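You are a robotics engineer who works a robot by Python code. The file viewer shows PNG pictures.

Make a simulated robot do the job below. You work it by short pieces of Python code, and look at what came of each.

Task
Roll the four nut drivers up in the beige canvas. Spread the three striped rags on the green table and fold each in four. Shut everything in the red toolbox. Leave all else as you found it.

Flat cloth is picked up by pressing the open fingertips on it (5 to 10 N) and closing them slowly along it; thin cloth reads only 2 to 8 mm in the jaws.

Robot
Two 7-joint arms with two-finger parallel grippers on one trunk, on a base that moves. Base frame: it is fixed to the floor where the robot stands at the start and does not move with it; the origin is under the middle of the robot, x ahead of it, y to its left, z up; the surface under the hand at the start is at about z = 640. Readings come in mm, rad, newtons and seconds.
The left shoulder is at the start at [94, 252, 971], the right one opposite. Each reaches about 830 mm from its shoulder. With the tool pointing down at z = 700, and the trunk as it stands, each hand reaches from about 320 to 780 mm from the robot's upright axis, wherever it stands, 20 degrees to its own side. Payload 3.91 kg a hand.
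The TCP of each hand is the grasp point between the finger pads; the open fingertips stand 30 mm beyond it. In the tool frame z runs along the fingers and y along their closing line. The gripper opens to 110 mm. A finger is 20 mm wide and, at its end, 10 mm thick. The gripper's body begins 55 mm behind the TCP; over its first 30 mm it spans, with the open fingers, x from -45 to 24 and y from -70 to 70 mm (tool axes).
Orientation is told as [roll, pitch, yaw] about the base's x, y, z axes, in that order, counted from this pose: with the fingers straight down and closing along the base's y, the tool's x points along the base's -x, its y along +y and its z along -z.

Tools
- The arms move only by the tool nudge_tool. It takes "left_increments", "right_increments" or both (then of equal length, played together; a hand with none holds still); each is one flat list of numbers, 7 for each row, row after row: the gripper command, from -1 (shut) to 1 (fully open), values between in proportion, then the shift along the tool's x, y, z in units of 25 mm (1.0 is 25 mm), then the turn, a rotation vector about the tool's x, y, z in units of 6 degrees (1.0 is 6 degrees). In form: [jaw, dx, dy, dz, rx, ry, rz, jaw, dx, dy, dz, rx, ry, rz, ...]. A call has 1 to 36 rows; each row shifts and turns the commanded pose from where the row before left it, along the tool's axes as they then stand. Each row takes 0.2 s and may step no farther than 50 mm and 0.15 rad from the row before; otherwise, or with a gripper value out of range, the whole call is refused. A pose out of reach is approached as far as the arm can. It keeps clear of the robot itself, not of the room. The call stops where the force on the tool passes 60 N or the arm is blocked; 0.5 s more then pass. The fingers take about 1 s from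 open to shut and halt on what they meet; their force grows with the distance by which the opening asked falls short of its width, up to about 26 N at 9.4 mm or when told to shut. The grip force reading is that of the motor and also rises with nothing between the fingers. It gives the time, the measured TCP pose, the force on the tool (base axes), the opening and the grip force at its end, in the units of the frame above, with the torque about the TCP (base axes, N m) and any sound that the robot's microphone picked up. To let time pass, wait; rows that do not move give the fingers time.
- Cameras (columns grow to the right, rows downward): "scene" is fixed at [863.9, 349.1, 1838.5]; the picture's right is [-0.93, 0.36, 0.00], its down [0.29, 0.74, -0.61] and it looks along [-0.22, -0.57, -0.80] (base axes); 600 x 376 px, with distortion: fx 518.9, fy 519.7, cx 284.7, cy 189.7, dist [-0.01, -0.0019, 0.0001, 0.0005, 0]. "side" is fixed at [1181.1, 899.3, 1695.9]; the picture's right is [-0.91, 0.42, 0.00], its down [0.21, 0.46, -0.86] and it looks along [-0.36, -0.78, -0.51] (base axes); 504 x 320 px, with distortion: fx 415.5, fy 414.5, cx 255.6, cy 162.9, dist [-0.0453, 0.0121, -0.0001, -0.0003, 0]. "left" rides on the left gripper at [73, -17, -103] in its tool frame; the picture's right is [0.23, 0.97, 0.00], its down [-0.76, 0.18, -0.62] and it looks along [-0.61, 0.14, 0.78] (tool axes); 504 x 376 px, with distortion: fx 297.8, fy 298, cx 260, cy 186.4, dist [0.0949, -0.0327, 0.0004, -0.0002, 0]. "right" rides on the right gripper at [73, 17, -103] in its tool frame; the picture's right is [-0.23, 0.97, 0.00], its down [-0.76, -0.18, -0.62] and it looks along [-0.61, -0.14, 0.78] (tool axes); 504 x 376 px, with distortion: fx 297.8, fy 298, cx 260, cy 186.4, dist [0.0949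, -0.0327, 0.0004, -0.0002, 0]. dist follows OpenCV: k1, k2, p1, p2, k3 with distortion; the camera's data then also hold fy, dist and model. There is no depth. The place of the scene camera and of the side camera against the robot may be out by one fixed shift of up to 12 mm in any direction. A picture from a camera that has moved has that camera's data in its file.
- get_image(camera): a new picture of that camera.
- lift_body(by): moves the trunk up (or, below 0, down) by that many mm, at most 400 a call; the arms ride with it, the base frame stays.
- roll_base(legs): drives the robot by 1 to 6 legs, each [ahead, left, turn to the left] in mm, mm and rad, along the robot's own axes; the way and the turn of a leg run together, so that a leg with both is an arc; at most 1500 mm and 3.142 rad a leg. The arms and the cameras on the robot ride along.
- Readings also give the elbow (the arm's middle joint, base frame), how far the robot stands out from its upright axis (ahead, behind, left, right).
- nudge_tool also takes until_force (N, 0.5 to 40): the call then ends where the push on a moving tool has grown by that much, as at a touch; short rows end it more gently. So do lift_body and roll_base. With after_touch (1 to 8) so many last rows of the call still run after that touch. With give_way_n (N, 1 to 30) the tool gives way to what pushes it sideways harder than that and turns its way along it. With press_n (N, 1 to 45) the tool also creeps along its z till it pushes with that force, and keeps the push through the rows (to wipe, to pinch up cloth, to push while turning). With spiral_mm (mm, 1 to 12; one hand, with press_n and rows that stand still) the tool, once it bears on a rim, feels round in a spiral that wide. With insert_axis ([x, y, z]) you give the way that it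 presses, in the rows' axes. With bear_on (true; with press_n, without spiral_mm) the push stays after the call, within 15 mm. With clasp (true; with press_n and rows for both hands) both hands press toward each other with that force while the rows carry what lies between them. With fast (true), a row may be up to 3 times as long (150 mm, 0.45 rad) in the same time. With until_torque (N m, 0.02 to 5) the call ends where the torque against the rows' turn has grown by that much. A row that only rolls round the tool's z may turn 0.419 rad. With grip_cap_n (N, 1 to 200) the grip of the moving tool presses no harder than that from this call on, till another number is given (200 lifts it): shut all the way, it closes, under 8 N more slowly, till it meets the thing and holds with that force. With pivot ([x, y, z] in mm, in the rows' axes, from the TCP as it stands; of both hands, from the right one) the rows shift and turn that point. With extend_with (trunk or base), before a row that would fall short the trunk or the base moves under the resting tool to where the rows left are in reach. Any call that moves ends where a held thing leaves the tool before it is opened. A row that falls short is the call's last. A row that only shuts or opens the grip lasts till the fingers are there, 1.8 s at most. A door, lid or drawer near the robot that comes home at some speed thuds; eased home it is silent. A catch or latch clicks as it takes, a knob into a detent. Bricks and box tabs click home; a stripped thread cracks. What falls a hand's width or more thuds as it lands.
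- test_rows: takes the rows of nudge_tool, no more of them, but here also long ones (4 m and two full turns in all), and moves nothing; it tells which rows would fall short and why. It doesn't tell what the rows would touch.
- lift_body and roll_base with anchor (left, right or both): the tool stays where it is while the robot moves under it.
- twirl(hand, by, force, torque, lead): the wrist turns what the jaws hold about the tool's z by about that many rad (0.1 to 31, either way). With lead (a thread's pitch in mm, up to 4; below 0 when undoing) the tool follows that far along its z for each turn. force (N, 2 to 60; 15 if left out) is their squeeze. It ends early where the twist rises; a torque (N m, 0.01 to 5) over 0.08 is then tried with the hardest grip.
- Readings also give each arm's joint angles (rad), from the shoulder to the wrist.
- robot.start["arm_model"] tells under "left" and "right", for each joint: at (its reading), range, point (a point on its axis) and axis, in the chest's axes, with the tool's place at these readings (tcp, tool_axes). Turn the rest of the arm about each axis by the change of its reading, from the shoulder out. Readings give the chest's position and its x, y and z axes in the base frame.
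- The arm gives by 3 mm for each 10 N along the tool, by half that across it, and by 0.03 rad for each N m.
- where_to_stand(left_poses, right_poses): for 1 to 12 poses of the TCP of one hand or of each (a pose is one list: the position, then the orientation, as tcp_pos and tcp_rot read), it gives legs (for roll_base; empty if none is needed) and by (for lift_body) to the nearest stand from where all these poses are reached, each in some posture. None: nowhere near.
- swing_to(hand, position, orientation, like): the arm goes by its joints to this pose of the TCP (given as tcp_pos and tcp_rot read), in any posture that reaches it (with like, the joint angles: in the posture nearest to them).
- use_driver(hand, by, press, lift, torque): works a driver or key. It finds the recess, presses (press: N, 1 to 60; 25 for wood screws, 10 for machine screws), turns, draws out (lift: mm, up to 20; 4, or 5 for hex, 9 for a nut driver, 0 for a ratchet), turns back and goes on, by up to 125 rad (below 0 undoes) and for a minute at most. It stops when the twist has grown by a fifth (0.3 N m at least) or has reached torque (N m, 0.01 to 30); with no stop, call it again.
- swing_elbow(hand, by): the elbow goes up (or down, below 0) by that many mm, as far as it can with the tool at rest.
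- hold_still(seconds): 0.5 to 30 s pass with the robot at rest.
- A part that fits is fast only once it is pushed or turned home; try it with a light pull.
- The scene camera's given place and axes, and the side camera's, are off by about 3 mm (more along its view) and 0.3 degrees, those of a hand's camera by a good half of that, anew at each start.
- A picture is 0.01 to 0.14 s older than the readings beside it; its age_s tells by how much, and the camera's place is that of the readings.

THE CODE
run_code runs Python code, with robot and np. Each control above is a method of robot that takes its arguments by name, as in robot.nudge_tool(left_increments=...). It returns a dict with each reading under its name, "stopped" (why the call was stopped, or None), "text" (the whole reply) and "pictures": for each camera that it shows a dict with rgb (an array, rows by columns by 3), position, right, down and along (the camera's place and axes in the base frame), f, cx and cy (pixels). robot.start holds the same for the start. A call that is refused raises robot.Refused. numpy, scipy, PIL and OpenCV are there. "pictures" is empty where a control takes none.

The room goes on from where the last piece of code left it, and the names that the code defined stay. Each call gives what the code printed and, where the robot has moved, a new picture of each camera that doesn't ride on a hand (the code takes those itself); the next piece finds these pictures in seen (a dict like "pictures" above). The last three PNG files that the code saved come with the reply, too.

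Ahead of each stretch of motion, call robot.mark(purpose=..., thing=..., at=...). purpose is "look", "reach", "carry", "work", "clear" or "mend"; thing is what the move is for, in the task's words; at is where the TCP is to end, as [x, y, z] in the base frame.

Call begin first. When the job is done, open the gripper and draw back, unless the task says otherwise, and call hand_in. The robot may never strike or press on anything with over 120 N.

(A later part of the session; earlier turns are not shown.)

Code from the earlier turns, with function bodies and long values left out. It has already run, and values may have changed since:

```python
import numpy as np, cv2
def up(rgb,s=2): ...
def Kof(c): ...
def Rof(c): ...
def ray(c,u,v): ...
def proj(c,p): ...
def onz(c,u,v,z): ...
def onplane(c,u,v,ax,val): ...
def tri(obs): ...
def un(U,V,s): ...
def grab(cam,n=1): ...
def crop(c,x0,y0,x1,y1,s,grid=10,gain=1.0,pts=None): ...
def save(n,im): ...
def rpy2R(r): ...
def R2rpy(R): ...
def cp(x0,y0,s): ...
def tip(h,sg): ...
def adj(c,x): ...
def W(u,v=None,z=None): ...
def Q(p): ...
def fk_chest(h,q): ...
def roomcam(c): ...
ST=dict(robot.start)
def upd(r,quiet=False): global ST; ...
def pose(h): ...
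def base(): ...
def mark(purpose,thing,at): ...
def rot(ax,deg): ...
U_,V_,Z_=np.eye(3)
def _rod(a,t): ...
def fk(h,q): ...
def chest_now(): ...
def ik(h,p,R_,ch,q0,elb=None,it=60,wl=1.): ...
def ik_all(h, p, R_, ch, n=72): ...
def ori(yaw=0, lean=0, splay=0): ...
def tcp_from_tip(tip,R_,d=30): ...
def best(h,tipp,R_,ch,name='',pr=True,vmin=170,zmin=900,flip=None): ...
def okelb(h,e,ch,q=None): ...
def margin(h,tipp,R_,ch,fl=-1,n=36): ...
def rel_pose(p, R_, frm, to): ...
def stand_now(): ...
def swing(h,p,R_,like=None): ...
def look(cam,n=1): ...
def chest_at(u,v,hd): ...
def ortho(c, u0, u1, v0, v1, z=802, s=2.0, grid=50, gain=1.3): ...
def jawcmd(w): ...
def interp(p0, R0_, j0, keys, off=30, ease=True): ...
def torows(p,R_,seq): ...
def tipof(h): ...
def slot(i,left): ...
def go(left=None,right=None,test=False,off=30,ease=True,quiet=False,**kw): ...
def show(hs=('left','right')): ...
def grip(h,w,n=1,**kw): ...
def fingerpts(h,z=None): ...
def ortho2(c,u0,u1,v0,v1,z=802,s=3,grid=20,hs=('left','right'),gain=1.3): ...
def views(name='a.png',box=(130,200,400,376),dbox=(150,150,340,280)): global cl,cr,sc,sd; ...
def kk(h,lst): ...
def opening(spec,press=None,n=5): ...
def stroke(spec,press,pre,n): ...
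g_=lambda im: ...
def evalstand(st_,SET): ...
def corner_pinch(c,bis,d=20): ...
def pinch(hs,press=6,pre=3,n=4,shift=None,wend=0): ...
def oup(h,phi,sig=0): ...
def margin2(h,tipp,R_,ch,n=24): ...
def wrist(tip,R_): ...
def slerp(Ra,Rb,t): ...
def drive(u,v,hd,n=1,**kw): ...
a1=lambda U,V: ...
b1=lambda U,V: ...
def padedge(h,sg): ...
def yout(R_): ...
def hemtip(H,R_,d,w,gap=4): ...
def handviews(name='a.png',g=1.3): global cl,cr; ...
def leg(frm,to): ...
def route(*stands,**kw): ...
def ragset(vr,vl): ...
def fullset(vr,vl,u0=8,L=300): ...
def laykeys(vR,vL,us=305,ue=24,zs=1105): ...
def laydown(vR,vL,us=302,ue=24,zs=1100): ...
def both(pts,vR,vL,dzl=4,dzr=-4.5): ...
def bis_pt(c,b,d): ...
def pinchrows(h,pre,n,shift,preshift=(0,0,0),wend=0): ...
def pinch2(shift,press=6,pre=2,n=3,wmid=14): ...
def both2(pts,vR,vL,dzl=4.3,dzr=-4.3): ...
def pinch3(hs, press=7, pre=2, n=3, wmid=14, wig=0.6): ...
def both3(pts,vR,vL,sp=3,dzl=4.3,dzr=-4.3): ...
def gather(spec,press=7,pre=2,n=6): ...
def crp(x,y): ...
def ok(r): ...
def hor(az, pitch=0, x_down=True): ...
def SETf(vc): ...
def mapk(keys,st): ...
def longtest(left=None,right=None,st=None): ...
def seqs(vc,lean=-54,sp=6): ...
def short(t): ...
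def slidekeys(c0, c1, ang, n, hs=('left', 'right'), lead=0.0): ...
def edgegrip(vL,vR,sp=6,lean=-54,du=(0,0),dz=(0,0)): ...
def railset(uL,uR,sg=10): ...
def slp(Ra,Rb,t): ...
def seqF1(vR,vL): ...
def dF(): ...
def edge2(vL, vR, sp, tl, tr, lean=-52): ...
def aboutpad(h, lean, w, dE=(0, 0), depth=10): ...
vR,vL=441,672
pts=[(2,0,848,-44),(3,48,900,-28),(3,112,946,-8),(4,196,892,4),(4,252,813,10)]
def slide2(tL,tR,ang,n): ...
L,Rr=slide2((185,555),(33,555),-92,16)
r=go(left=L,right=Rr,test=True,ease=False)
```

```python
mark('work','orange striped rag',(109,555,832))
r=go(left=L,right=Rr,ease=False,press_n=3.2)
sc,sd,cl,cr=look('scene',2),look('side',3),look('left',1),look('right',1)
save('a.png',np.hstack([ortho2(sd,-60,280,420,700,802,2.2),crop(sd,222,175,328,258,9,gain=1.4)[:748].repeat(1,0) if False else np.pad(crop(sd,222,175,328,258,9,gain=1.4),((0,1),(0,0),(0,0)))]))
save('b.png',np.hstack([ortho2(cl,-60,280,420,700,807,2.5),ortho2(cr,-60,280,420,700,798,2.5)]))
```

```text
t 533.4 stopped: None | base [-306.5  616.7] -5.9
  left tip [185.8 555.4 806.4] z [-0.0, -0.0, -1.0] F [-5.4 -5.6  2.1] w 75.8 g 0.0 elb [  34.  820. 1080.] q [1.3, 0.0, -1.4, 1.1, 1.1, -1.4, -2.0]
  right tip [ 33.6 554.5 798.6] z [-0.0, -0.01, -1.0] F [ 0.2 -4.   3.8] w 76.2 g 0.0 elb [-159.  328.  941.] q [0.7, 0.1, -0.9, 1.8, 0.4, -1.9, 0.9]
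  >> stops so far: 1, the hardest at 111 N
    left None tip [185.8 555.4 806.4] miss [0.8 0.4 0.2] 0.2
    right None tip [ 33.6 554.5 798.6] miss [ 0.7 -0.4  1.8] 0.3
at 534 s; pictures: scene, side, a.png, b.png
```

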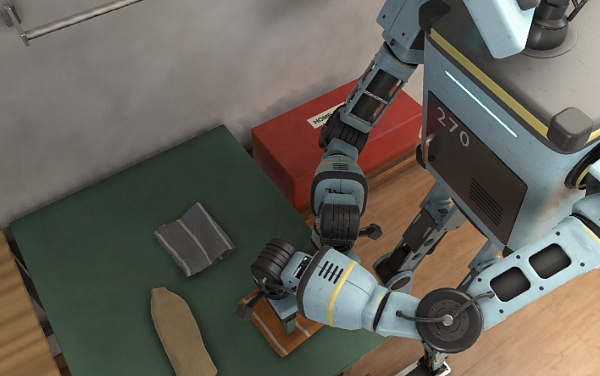

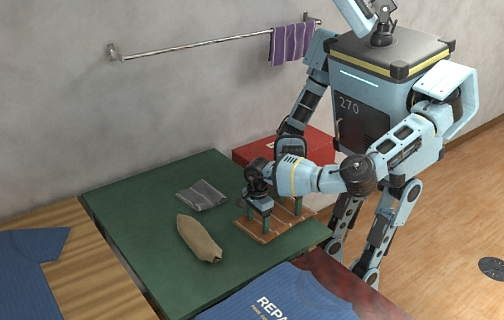

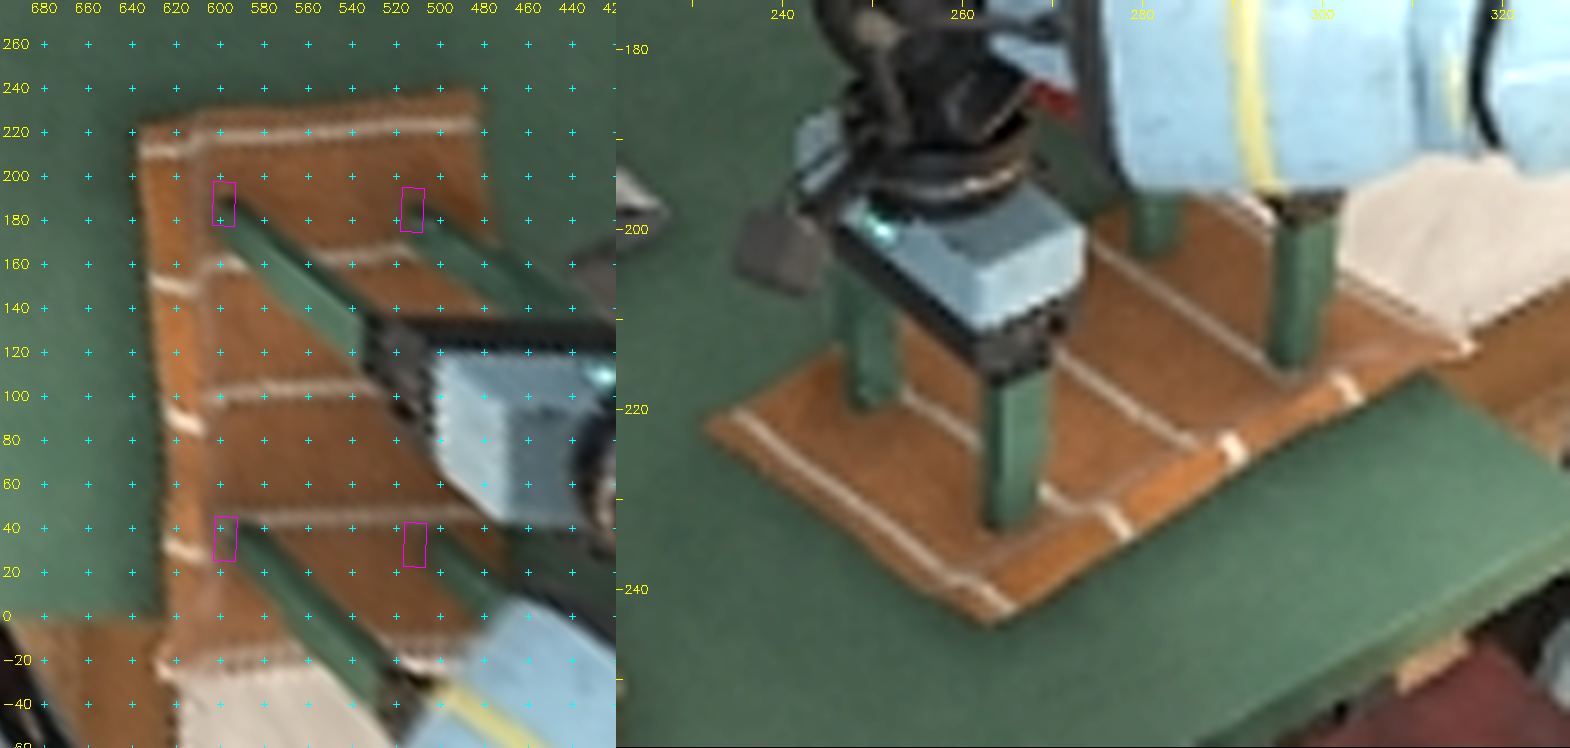

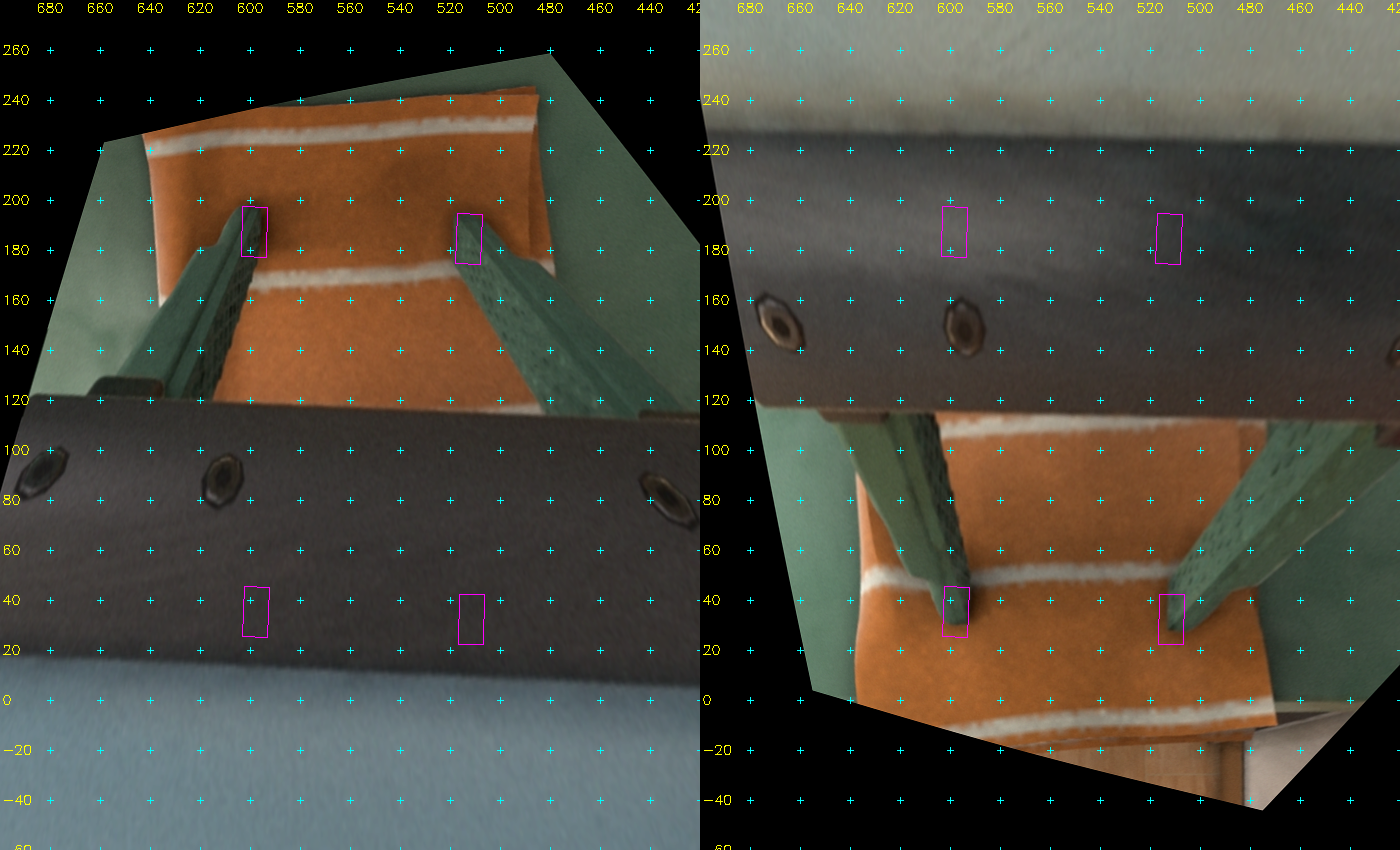

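```python
L,Rr=slide2((180.5,550.2),(28.3,559.9),-4,2)
go(left=L,right=Rr,ease=False,press_n=3.2,quiet=True)
def toedge(vL,vR):
    tl,tr=tipof('left'),tipof('right')
    L=[(2,tl+[0,0,28],None,74),(6,(105,vL,868),ori(-132,-14,3),60),(6,(-8,vL,856),ori(-94,-42,6),52),(2,(-27,vL,820),ori(-90,-50,6),50),(1,(-19,vL,807),ori(-90,-52,6),50),(2,(5,vL,800),ori(-90,-53,6),47)]
    Rr=[(2,tr+[0,0,28],None,74),(6,(5,vR+14,856),ori(48,-16,-3),60),(6,(-26,vR,843),ori(86,-44,-6),52),(2,(-29,vR,812),ori(90,-51,-6),50),(1,(-19,vR,799),ori(90,-53,-6),50),(2,(5,vR,792),ori(90,-54,-6),47)]
    return L,Rr
vL,vR=614,504
L,Rr=toedge(vL,vR)
r=go(left=L,right=Rr,test=True)
if ok(r):
    mark('reach','orange striped rag',(-20,559,814))
    go(left=L[:4],right=Rr[:4])
    sc,sd,cl,cr=look('scene',2),look('side',3),look('left',1),look('right',1)
    save('a.png',np.hstack([ortho2(sc,-60,260,440,680,802,2.8),crop(sd,260,165,340,255,10,gain=1.5)[:896]]))
    save('b.png',np.hstack([crop(cl,100,20,420,260,2.4,gain=1.3,grid=20),crop(cr,100,20,420,260,2.4,gain=1.3,grid=20)]))
```

```text
20 rows: every row is in reach
t 538.4 stopped: None | base [-306.5  616.7] -5.9
  left tip [-27.7 613.9 818.9] z [0.76, -0.11, -0.64] F [-3.  -3.5  0.1] w 51.8 g 0.1 elb [-103.  931.  947.] q [0.7, 0.3, -1.7, 2.1, -0.5, -1.8, 0.1]
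  right tip [-30.3 504.  810.7] z [0.77, 0.11, -0.63] F [ 1.9 -2.3 -1.8] w 51.4 g 0.1 elb [-132.  188. 1018.] q [1.0, 0.6, -2.1, 2.3, -0.4, -1.6, 0.3]
  >> stops so far: 1, the hardest at 111 N
    left None tip [-27.7 613.9 818.9] miss [-0.8 -0.1 -1.2] 0.3
    right None tip [-30.3 504.  810.7] miss [-1.3 -0.1 -1.3] 0.2
at 538 s; pictures: scene, side, a.png, b.png
```

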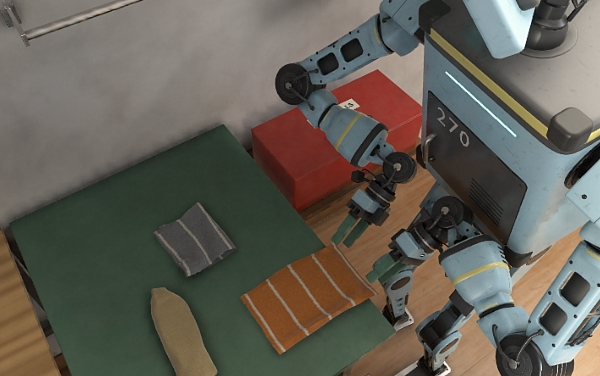

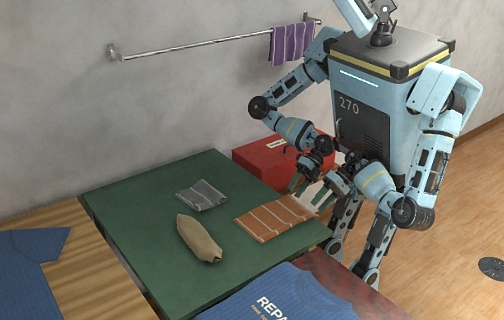

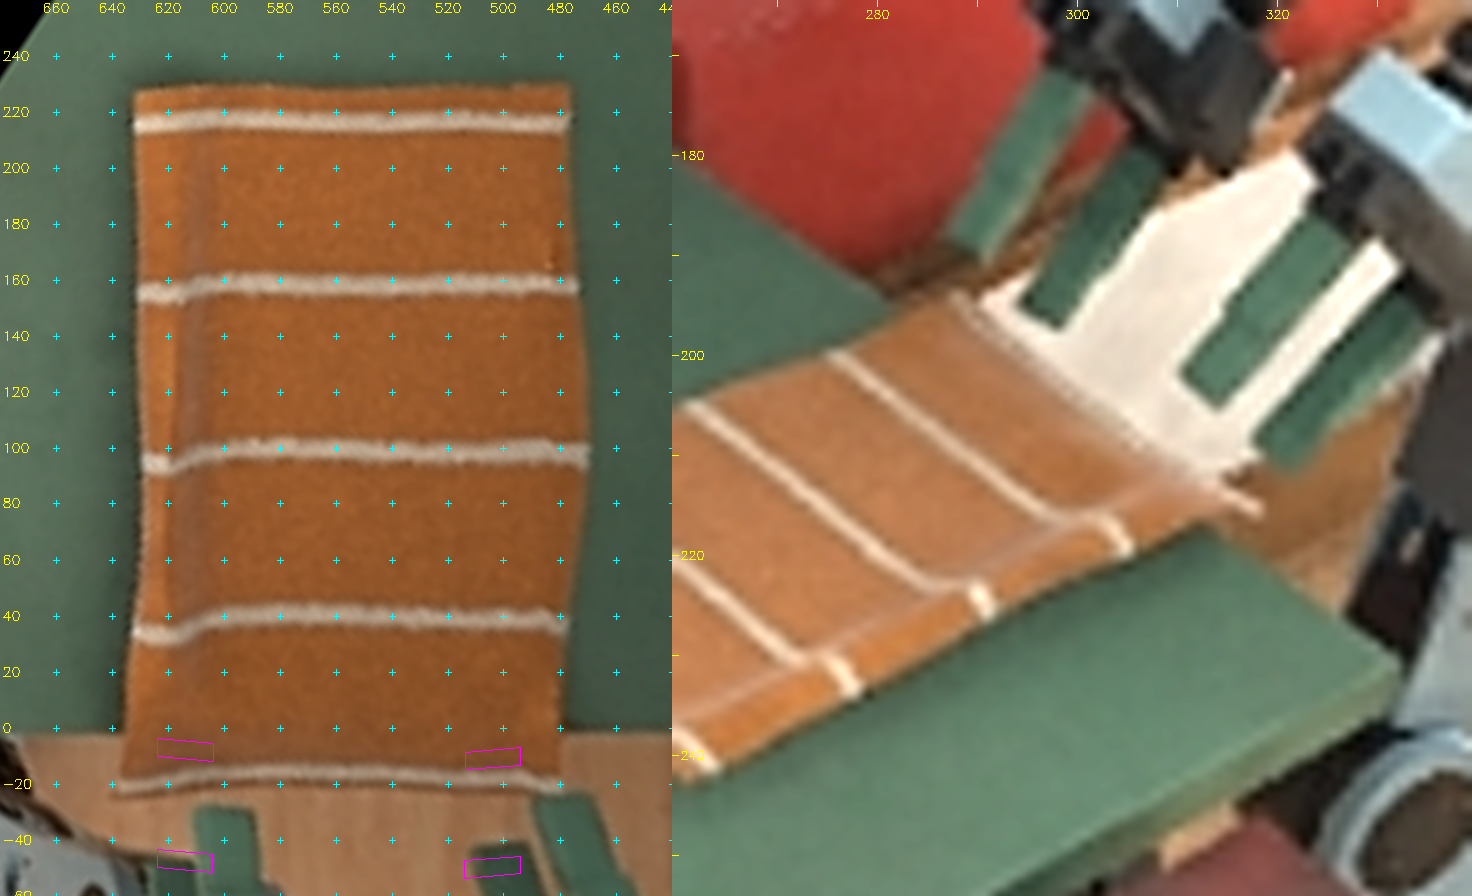

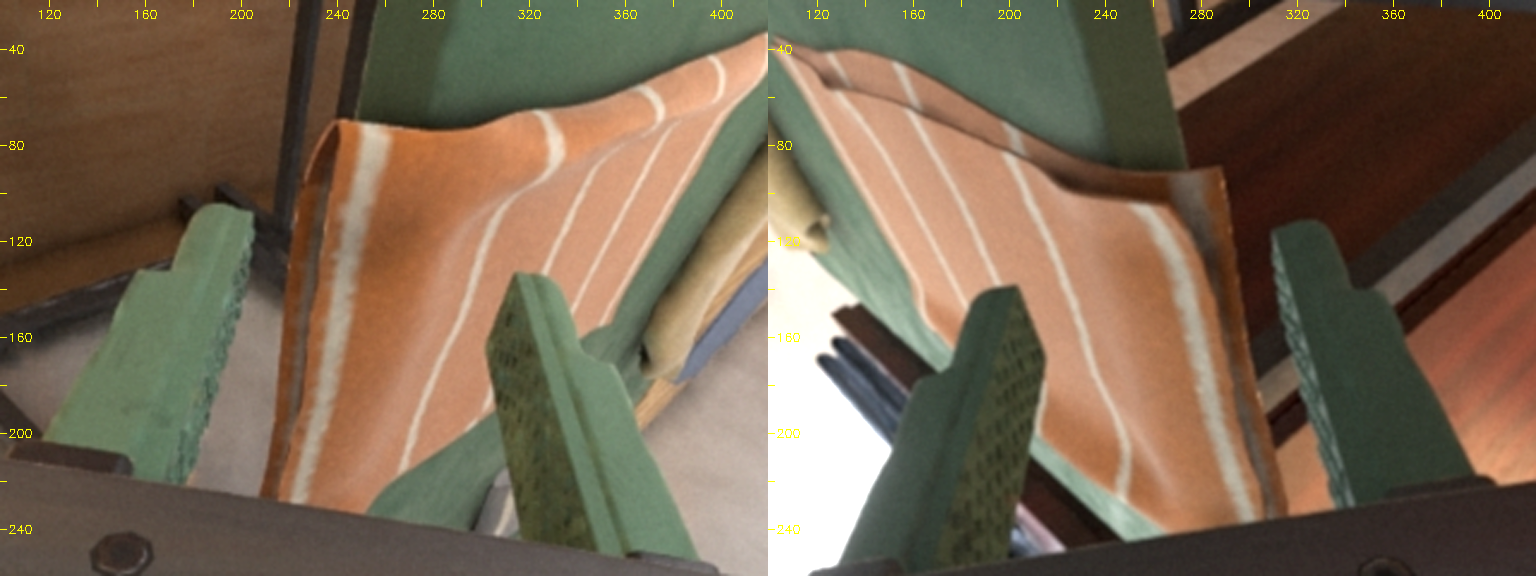

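```python
def scoop(h,v,lean,sp,ks):
    # ks: (rows,Ku,Kz,w): path of the lower pad's tip corner, in the left hand's heights
    s=1 if h=='left' else -1; R_=ori(-90*s,lean,sp*s); dz=0 if h=='left' else -8
    return [(n,np.array([u,v,z+dz])+w/2*s*R_[:,1],R_,w) for n,u,z,w in ks]
ks=[(1,-32,792,53),(2,-7,776,54),(2,-12,794,42),(2,-7,810,24)]
vL,vR=619,503
L,Rr=scoop('left',vL,-52,6,ks),scoop('right',vR,-53,6,ks)
print([k[1].round(1).tolist() for k in L])
r=go(left=L,right=Rr,test=True)
if ok(r):
    go(left=L,right=Rr)
    cl,cr=look('left',2),look('right',2)
    save('b.png',np.hstack([crop(cl,180,60,340,230,4.5,gain=1.4,grid=10),crop(cr,180,60,340,230,4.5,gain=1.4,grid=10)]))
```

```text
[[-15.7, 619.0, 812.9], [9.6, 619.0, 797.3], [0.9, 619.0, 810.5], [0.4, 619.0, 819.5]]
7 rows: every row is in reach
t 540.4 stopped: None | base [-306.5  616.7] -5.9
  left tip [  0.9 619.1 819.6] z [0.78, -0.1, -0.62] F [-3.  -3.8  0.2] w 23.8 g 0.1 elb [-94. 940. 954.] q [0.7, 0.4, -1.7, 2.1, -0.4, -1.8, 0.1]
  right tip [  0.7 502.8 811.3] z [0.79, 0.1, -0.6] F [ 1.7 -2.2 -2.2] w 23.8 g 0.1 elb [-123.  188. 1026.] q [1.0, 0.6, -2.0, 2.2, -0.4, -1.5, 0.3]
  >> stops so far: 1, the hardest at 111 N
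    left None tip [  0.9 619.1 819.6] miss [ 0.6 -0.   0.3] 0.5
    right None tip [  0.7 502.8 811.3] miss [ 0.5  0.  -0.1] 0.5
at 540 s; pictures: scene, side, b.png
```

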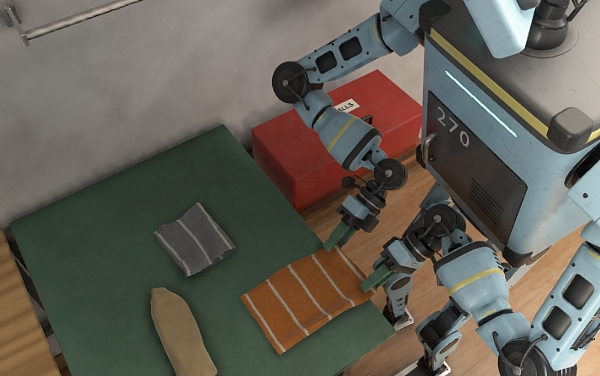

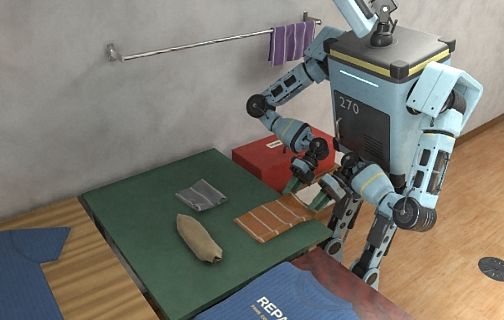

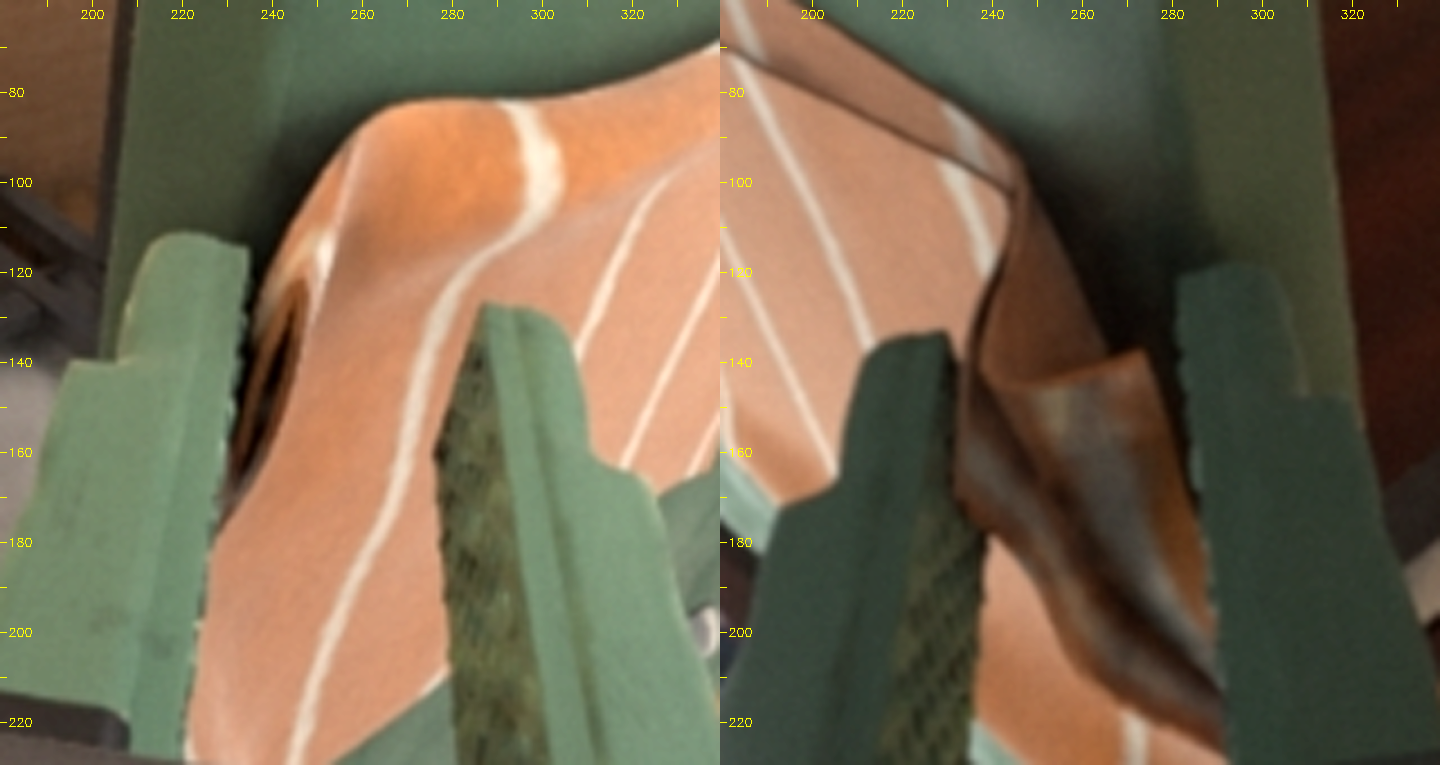

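```python
Rr=scoop('right',vR,-54,6,[(1,-10,811,31),(2,-17,818,31)])
r=go(right=Rr,test=True)
if ok(r):
    go(right=Rr)
    cl,cr=look('left',2),look('right',2)
    save('b.png',np.hstack([crop(cl,180,60,340,230,4.5,gain=1.4,grid=10),crop(cr,180,60,340,230,4.5,gain=1.6,grid=10)]))
```

```text
3 rows: every row is in reach
t 541.5 stopped: None | base [-306.5  616.7] -5.9
  right tip [ -8.1 503.3 822.7] z [0.81, 0.11, -0.58] F [ 1.9 -2.2 -2.1] w 30.9 g 0.2 elb [-123.  187. 1026.] q [1.0, 0.6, -2.0, 2.3, -0.4, -1.6, 0.3]
  >> stops so far: 1, the hardest at 111 N
    right None tip [ -8.1 503.3 822.7] miss [-0.3  0.2  0.1] 0.4
at 542 s; pictures: scene, side, b.png
```

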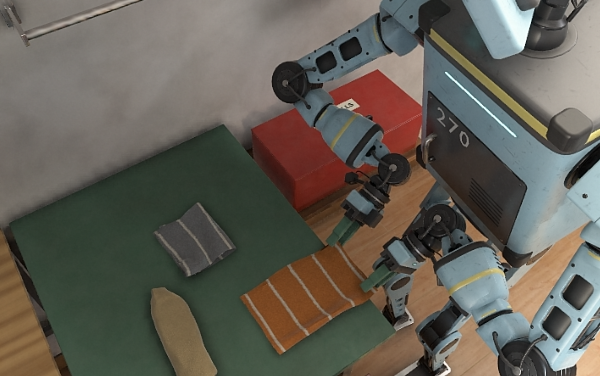

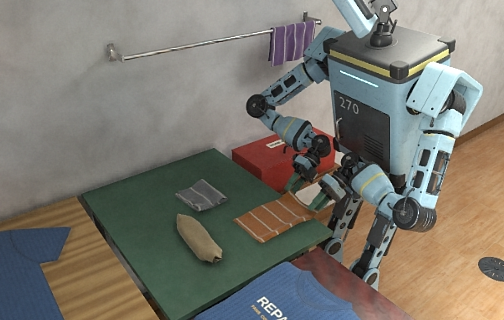

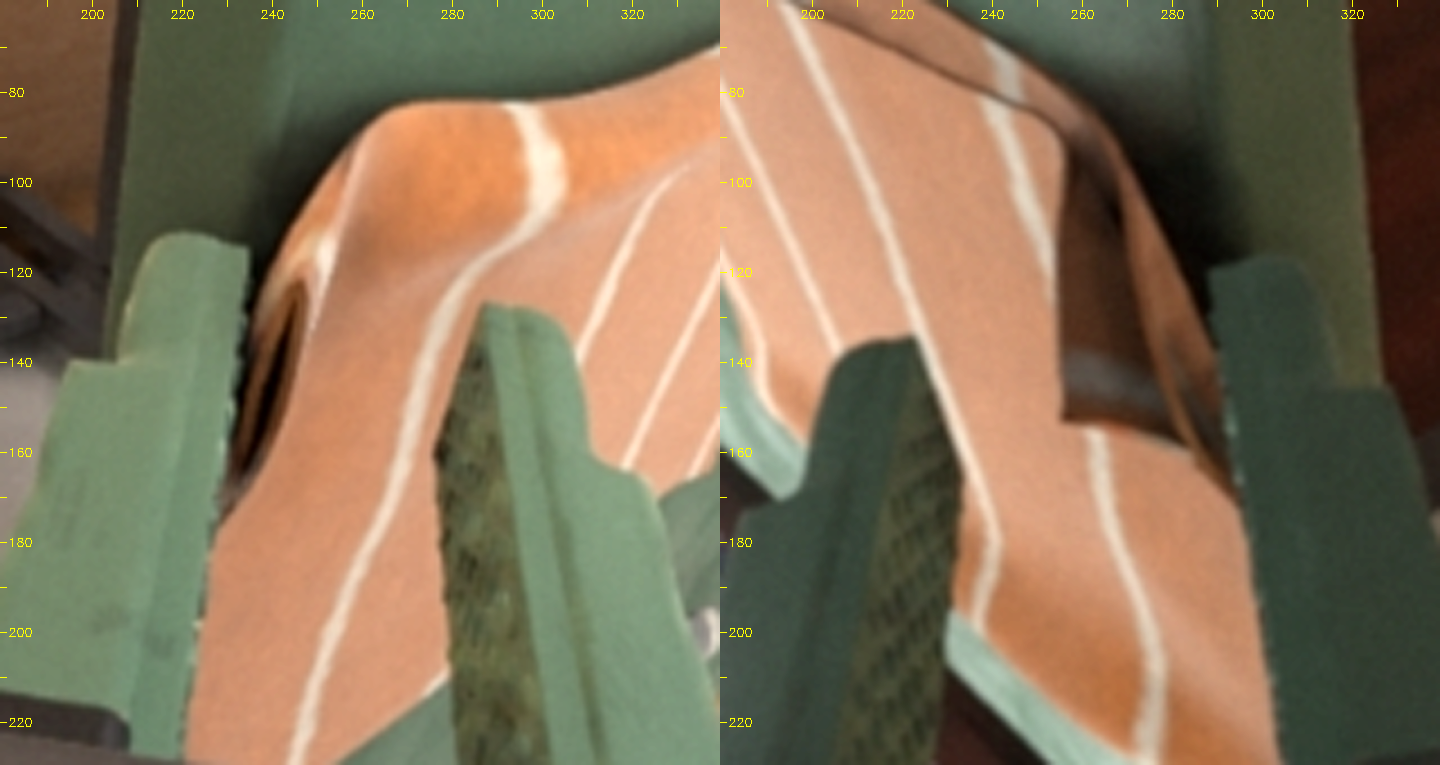

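```python
Rr=scoop('right',vR,-54,6,[(2,-11.5,814,27)])
go(right=Rr,quiet=True)
cr=look('right',2); A=crop(cr,180,60,340,230,3.5,gain=1.6,grid=10)
save('a.png',A)
```

```text
at 542 s; pictures: scene, side, a.png
```

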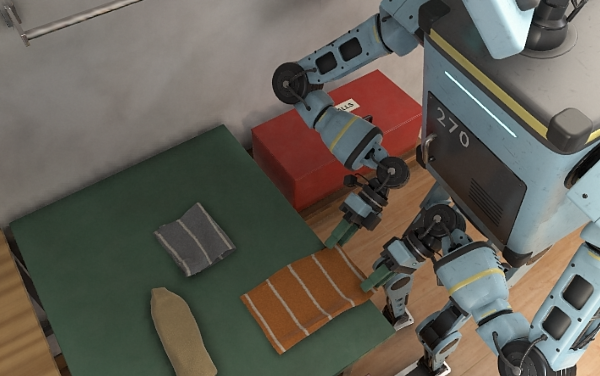

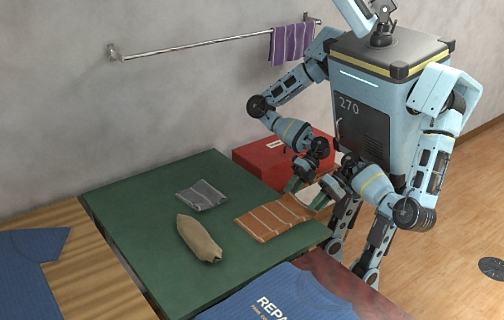

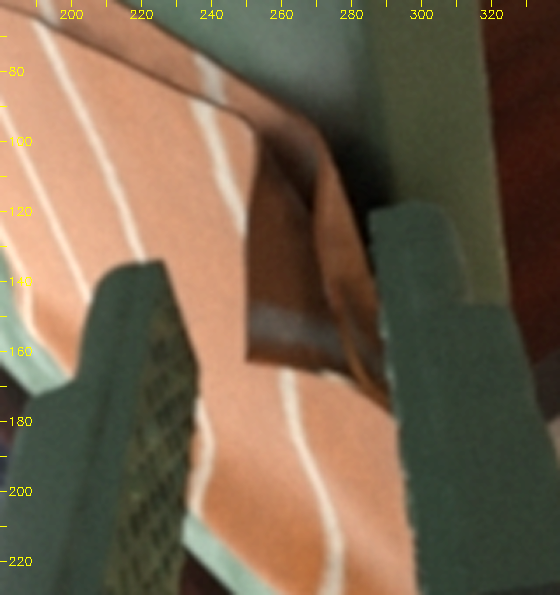

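```python
def closeon(n=4):
    k={}
    for h,s in(('left',1),('right',-1)):
        R_=pose(h)[1]; k[h]=[(n,tipof(h)-s*(ST[h+'_grip_width']-4)/2*R_[:,1],None,0)]
    return go(**k,ease=False)
closeon()
cl,cr,sc=look('left',2),look('right',2),look('scene',2)
save('b.png',np.hstack([crop(cl,180,60,340,230,4.5,gain=1.4,grid=10),crop(cr,180,60,340,230,4.5,gain=1.6,grid=10)]))
save('a.png',ortho2(sc,-60,260,440,680,802,2.5))
```

```text
t 543.4 stopped: None | base [-306.5  616.7] -5.9
  left tip [ -4.9 619.  811.5] z [0.78, -0.1, -0.62] F [-2.6 -3.6  1.2] w 2.9 g 26.0 elb [-96. 939. 952.] q [0.7, 0.3, -1.7, 2.1, -0.5, -1.8, 0.1]
  right tip [-10.3 503.  807. ] z [0.81, 0.1, -0.58] F [ 2.1 -2.1 -1.8] w 2.9 g 19.9 elb [-129.  190. 1019.] q [1.0, 0.6, -2.1, 2.2, -0.5, -1.6, 0.3]
  >> stops so far: 1, the hardest at 111 N
    left None tip [ -4.9 619.  811.5] miss [ 0.6 -0.1  0.1] 0.1
    right None tip [-10.3 503.  807. ] miss [-0.1 -0.3 -0.2] 0.0
at 543 s; pictures: scene, side, b.png, a.png
```

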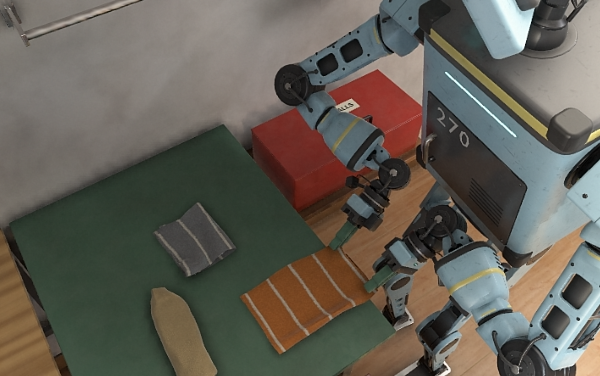

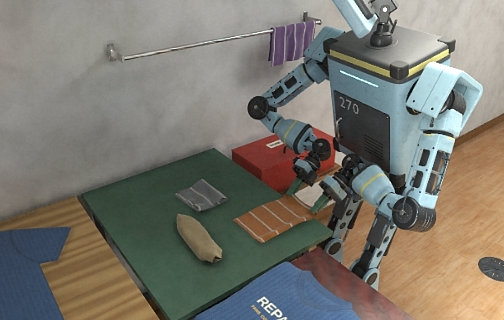

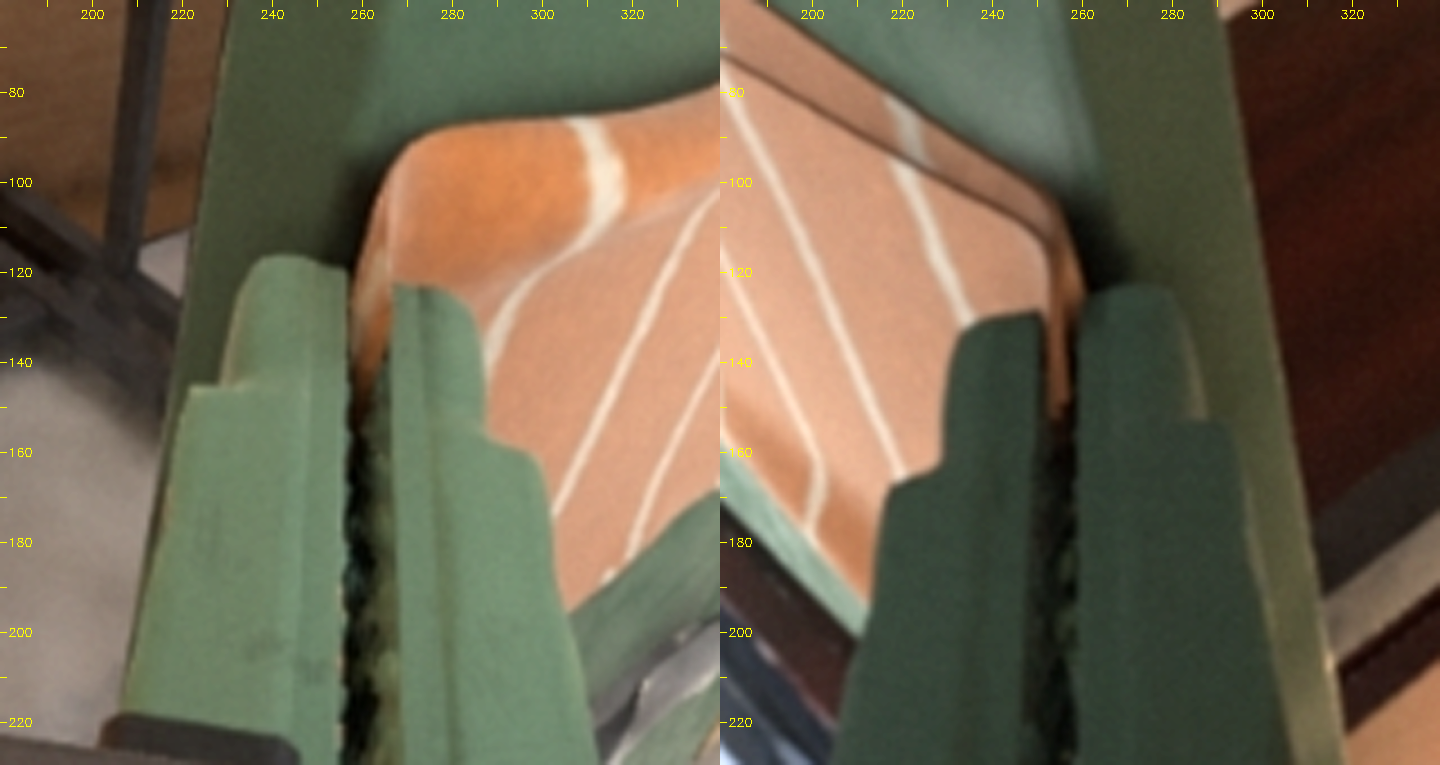

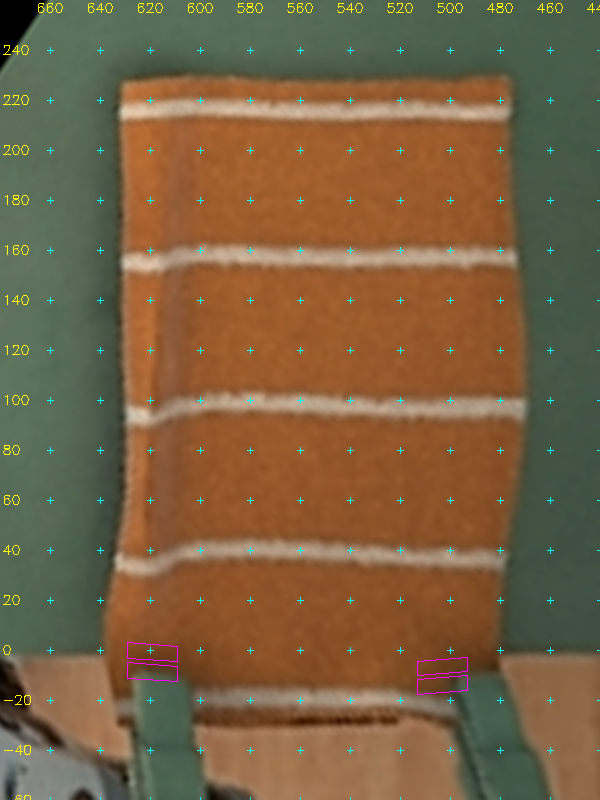

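```python
L=[(2,(2,619,834),ori(-90,-46,6),0),(3,(34,618,872),ori(-90,-32,6),0),(3,(86,617,920),ori(-90,-8,6),0),(4,(152,615,886),ori(-90,10,6),0),(4,(194,614,822),ori(-90,20,6),0)]
Rr=[(2,(-2,503,828),ori(90,-46,-6),0),(3,(32,502,865),ori(90,-32,-6),0),(3,(86,500,914),ori(90,-8,-6),0),(4,(154,498,879),ori(90,10,-6),0),(4,(197,497,812),ori(90,18,-6),0)]
r=go(left=L,right=Rr,test=True)
if ok(r):
    mark('work','orange striped rag',(205,556,846))
    go(left=L,right=Rr)
    sc,sd,cl,cr=look('scene',2),look('side',3),look('left',1),look('right',1)
    save('b.png',np.hstack([crop(cl,20,0,420,260,1.9,gain=1.3,grid=20),crop(cr,100,0,500,260,1.9,gain=1.3,grid=20)]))
```

```text
16 rows: every row is in reach
t 547.1 stopped: None | base [-306.5  616.7] -5.9
  left tip [193.2 613.2 821.7] z [-0.34, -0.11, -0.93] F [-3.6 -5.7  0.3] w 2.7 g 26.1 elb [  31.  829. 1073.] q [1.2, 0.0, -1.1, 0.8, 1.2, -1.7, -0.8]
  right tip [197.1 496.5 811.6] z [-0.31, 0.1, -0.95] F [ 2.2 -3.6 -2.7] w 2.9 g 19.9 elb [  -0.  344. 1112.] q [1.4, 0.1, -1.5, 0.7, 1.5, -1.5, -1.0]
  >> stops so far: 1, the hardest at 111 N
    left None tip [193.2 613.2 821.7] miss [-0.7 -0.7 -0.3] 0.3
    right None tip [197.1 496.5 811.6] miss [ 0.  -0.5 -0.4] 0.2
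at 547 s; pictures: scene, side, b.png
```

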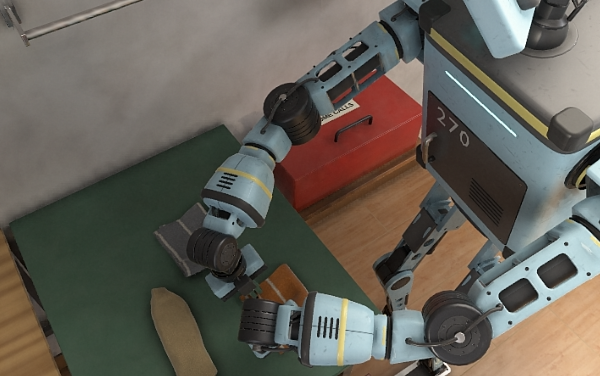

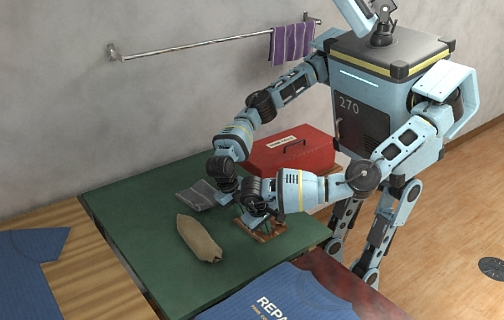

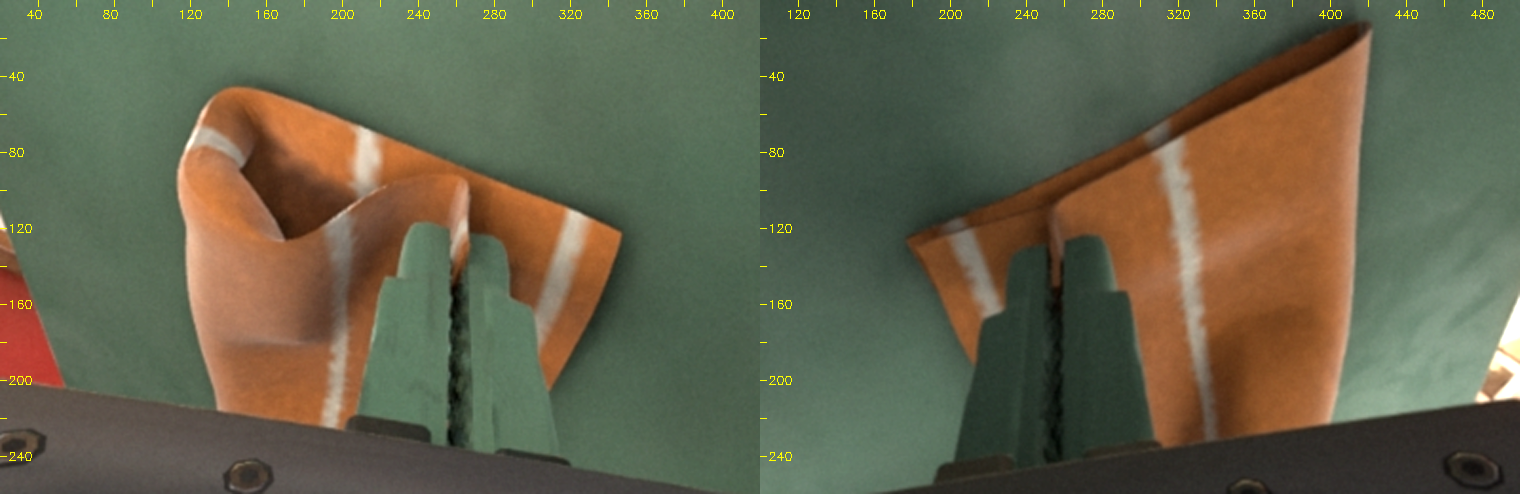

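```python
L=[(1,(198,614,821),ori(-90,20,6),0),(3,(212,614,820),ori(-90,19,6),30),(3,(212,622,868),ori(-90,5,6),44)]
Rr=[(1,(199,496,811),ori(90,17,-6),0),(3,(213,496,811),ori(90,13,-6),30),(3,(213,488,860),ori(90,2,-6),44)]
r=go(left=L,right=Rr,test=True)
if ok(r):
    mark('clear','orange striped rag',(212,555,894))
    go(left=L,right=Rr)
    sc,sd,cl,cr=look('scene',2),look('side',3),look('left',1),look('right',1)
    save('a.png',np.hstack([ortho2(sc,20,260,440,680,802,3),crop(sd,215,175,305,265,8,gain=1.5)[:720]]))
    save('b.png',np.hstack([crop(cl,20,0,420,260,1.9,gain=1.3,grid=20),crop(cr,100,0,500,260,1.9,gain=1.3,grid=20)]))
```

```text
7 rows: every row is in reach
t 549.0 stopped: None | base [-306.5  616.7] -5.9
  left tip [210.9 621.8 867.6] z [-0.09, -0.1, -0.99] F [-3.1 -4.8 -0.3] w 43.5 g 0.0 elb [  32.  881. 1071.] q [1.2, 0.2, -1.1, 1.2, 1.1, -1.6, -0.6]
  right tip [212.6 489.  860.2] z [-0.04, 0.11, -0.99] F [ 2.4 -3.6 -2.8] w 44.5 g 0.2 elb [  -7.  266. 1138.] q [1.5, 0.3, -1.5, 1.2, 1.4, -1.3, -0.8]
  >> stops so far: 1, the hardest at 111 N
    left None tip [210.9 621.8 867.6] miss [-1.1 -0.3 -0.4] 0.2
    right None tip [212.6 489.  860.2] miss [-0.4  1.   0.2] 0.3
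at 549 s; pictures: scene, side, a.png, b.png
```

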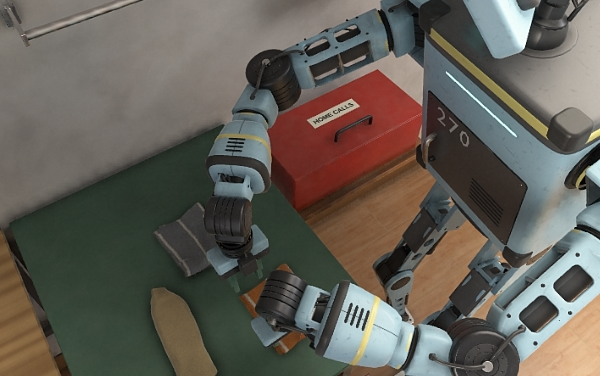

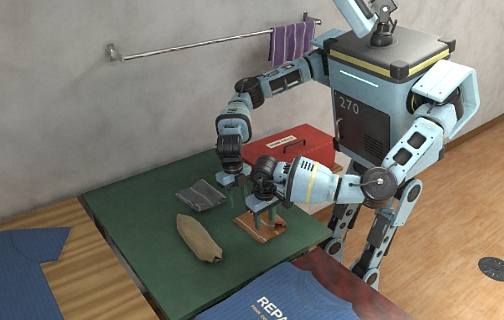

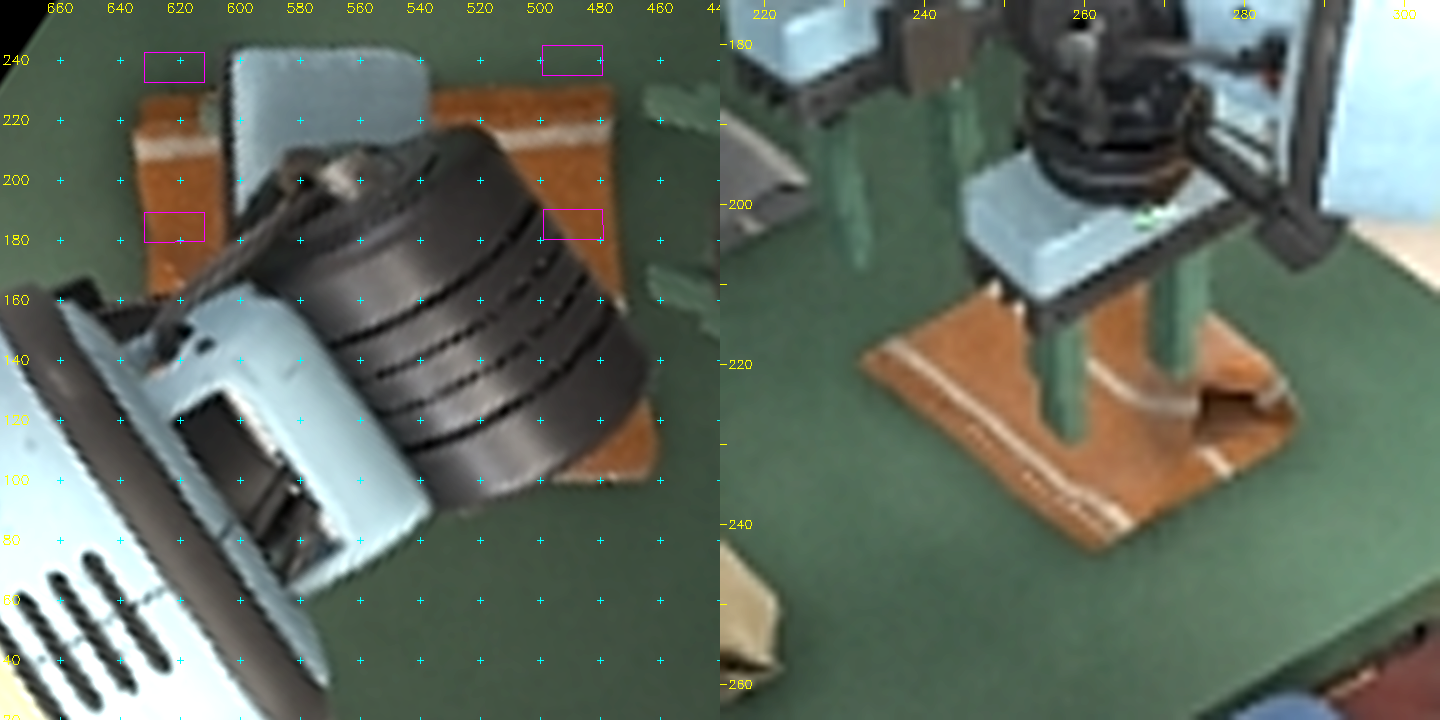

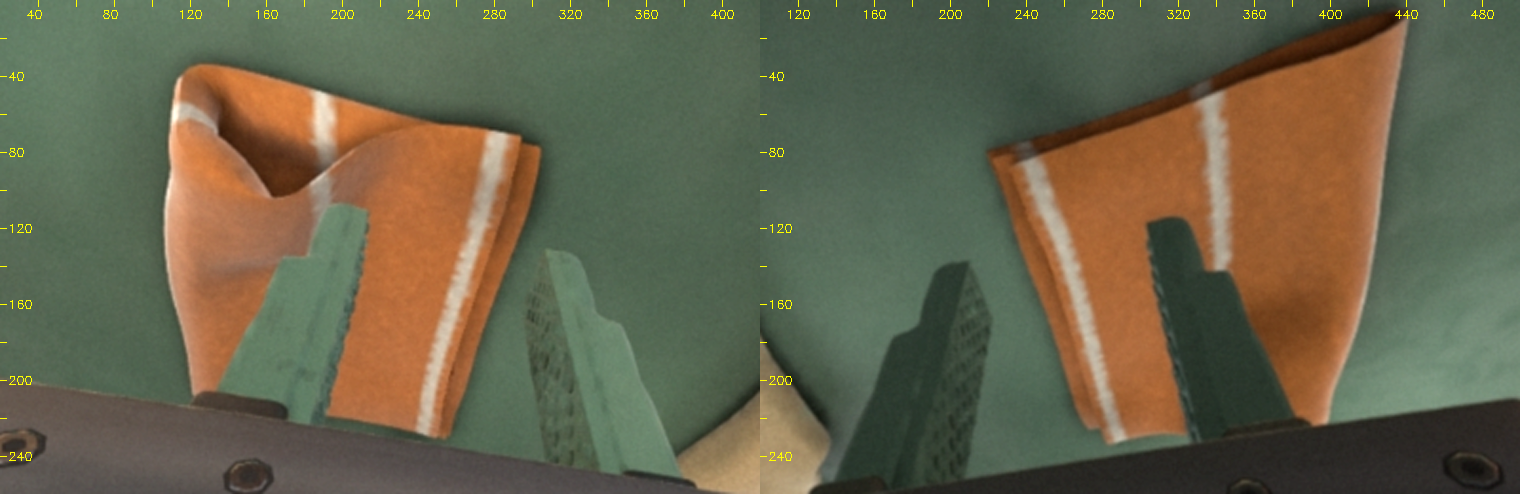

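```python
print(tri([(cl,163,103),(sd,274,224)]))
ch=chest_now()
for p,R_ in(((92,300,801),ori(90,0,0)),((92,330,801),ori(90,0,0)),((92,300,801),ori(90,0,6)),((110,400,801),ori(90,0,0))):
    s=[a for a in ik_all('right',tcp_from_tip(np.array(p,float),R_),R_,ch,72) if a[0][5]<0 and -1.8<a[0][2]<-.9]
    print(p,[(round(a[0][2],1),a[2].round(0).tolist()) for a in sorted(s,key=lambda a:a[0][2])[::2]])
```

```text
(array([148.3, 600.7, 824.1]), [1.1, 1.1])
(92, 300, 801) [(np.float64(-1.7), [-117.0, 110.0, 1147.0]), (np.float64(-1.5), [-135.0, 112.0, 1112.0]), (np.float64(-1.2), [-152.0, 120.0, 1078.0]), (np.float64(-1.0), [-167.0, 134.0, 1045.0])]
(92, 330, 801) [(np.float64(-1.7), [-106.0, 123.0, 1137.0]), (np.float64(-1.4), [-124.0, 125.0, 1102.0]), (np.float64(-1.2), [-142.0, 134.0, 1068.0]), (np.float64(-1.0), [-158.0, 149.0, 1035.0])]
(92, 300, 801) [(np.float64(-1.7), [-108.0, 120.0, 1138.0]), (np.float64(-1.4), [-127.0, 122.0, 1104.0]), (np.float64(-1.2), [-144.0, 131.0, 1070.0]), (np.float64(-1.0), [-160.0, 146.0, 1037.0])]
(110, 400, 801) [(np.float64(-1.7), [-63.0, 169.0, 1131.0]), (np.float64(-1.5), [-80.0, 169.0, 1097.0]), (np.float64(-1.3), [-98.0, 176.0, 1064.0]), (np.float64(-1.1), [-115.0, 189.0, 1033.0]), (np.float64(-0.9), [-131.0, 208.0, 1004.0])]
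at 549 s; pictures: none, as the robot has not moved
```

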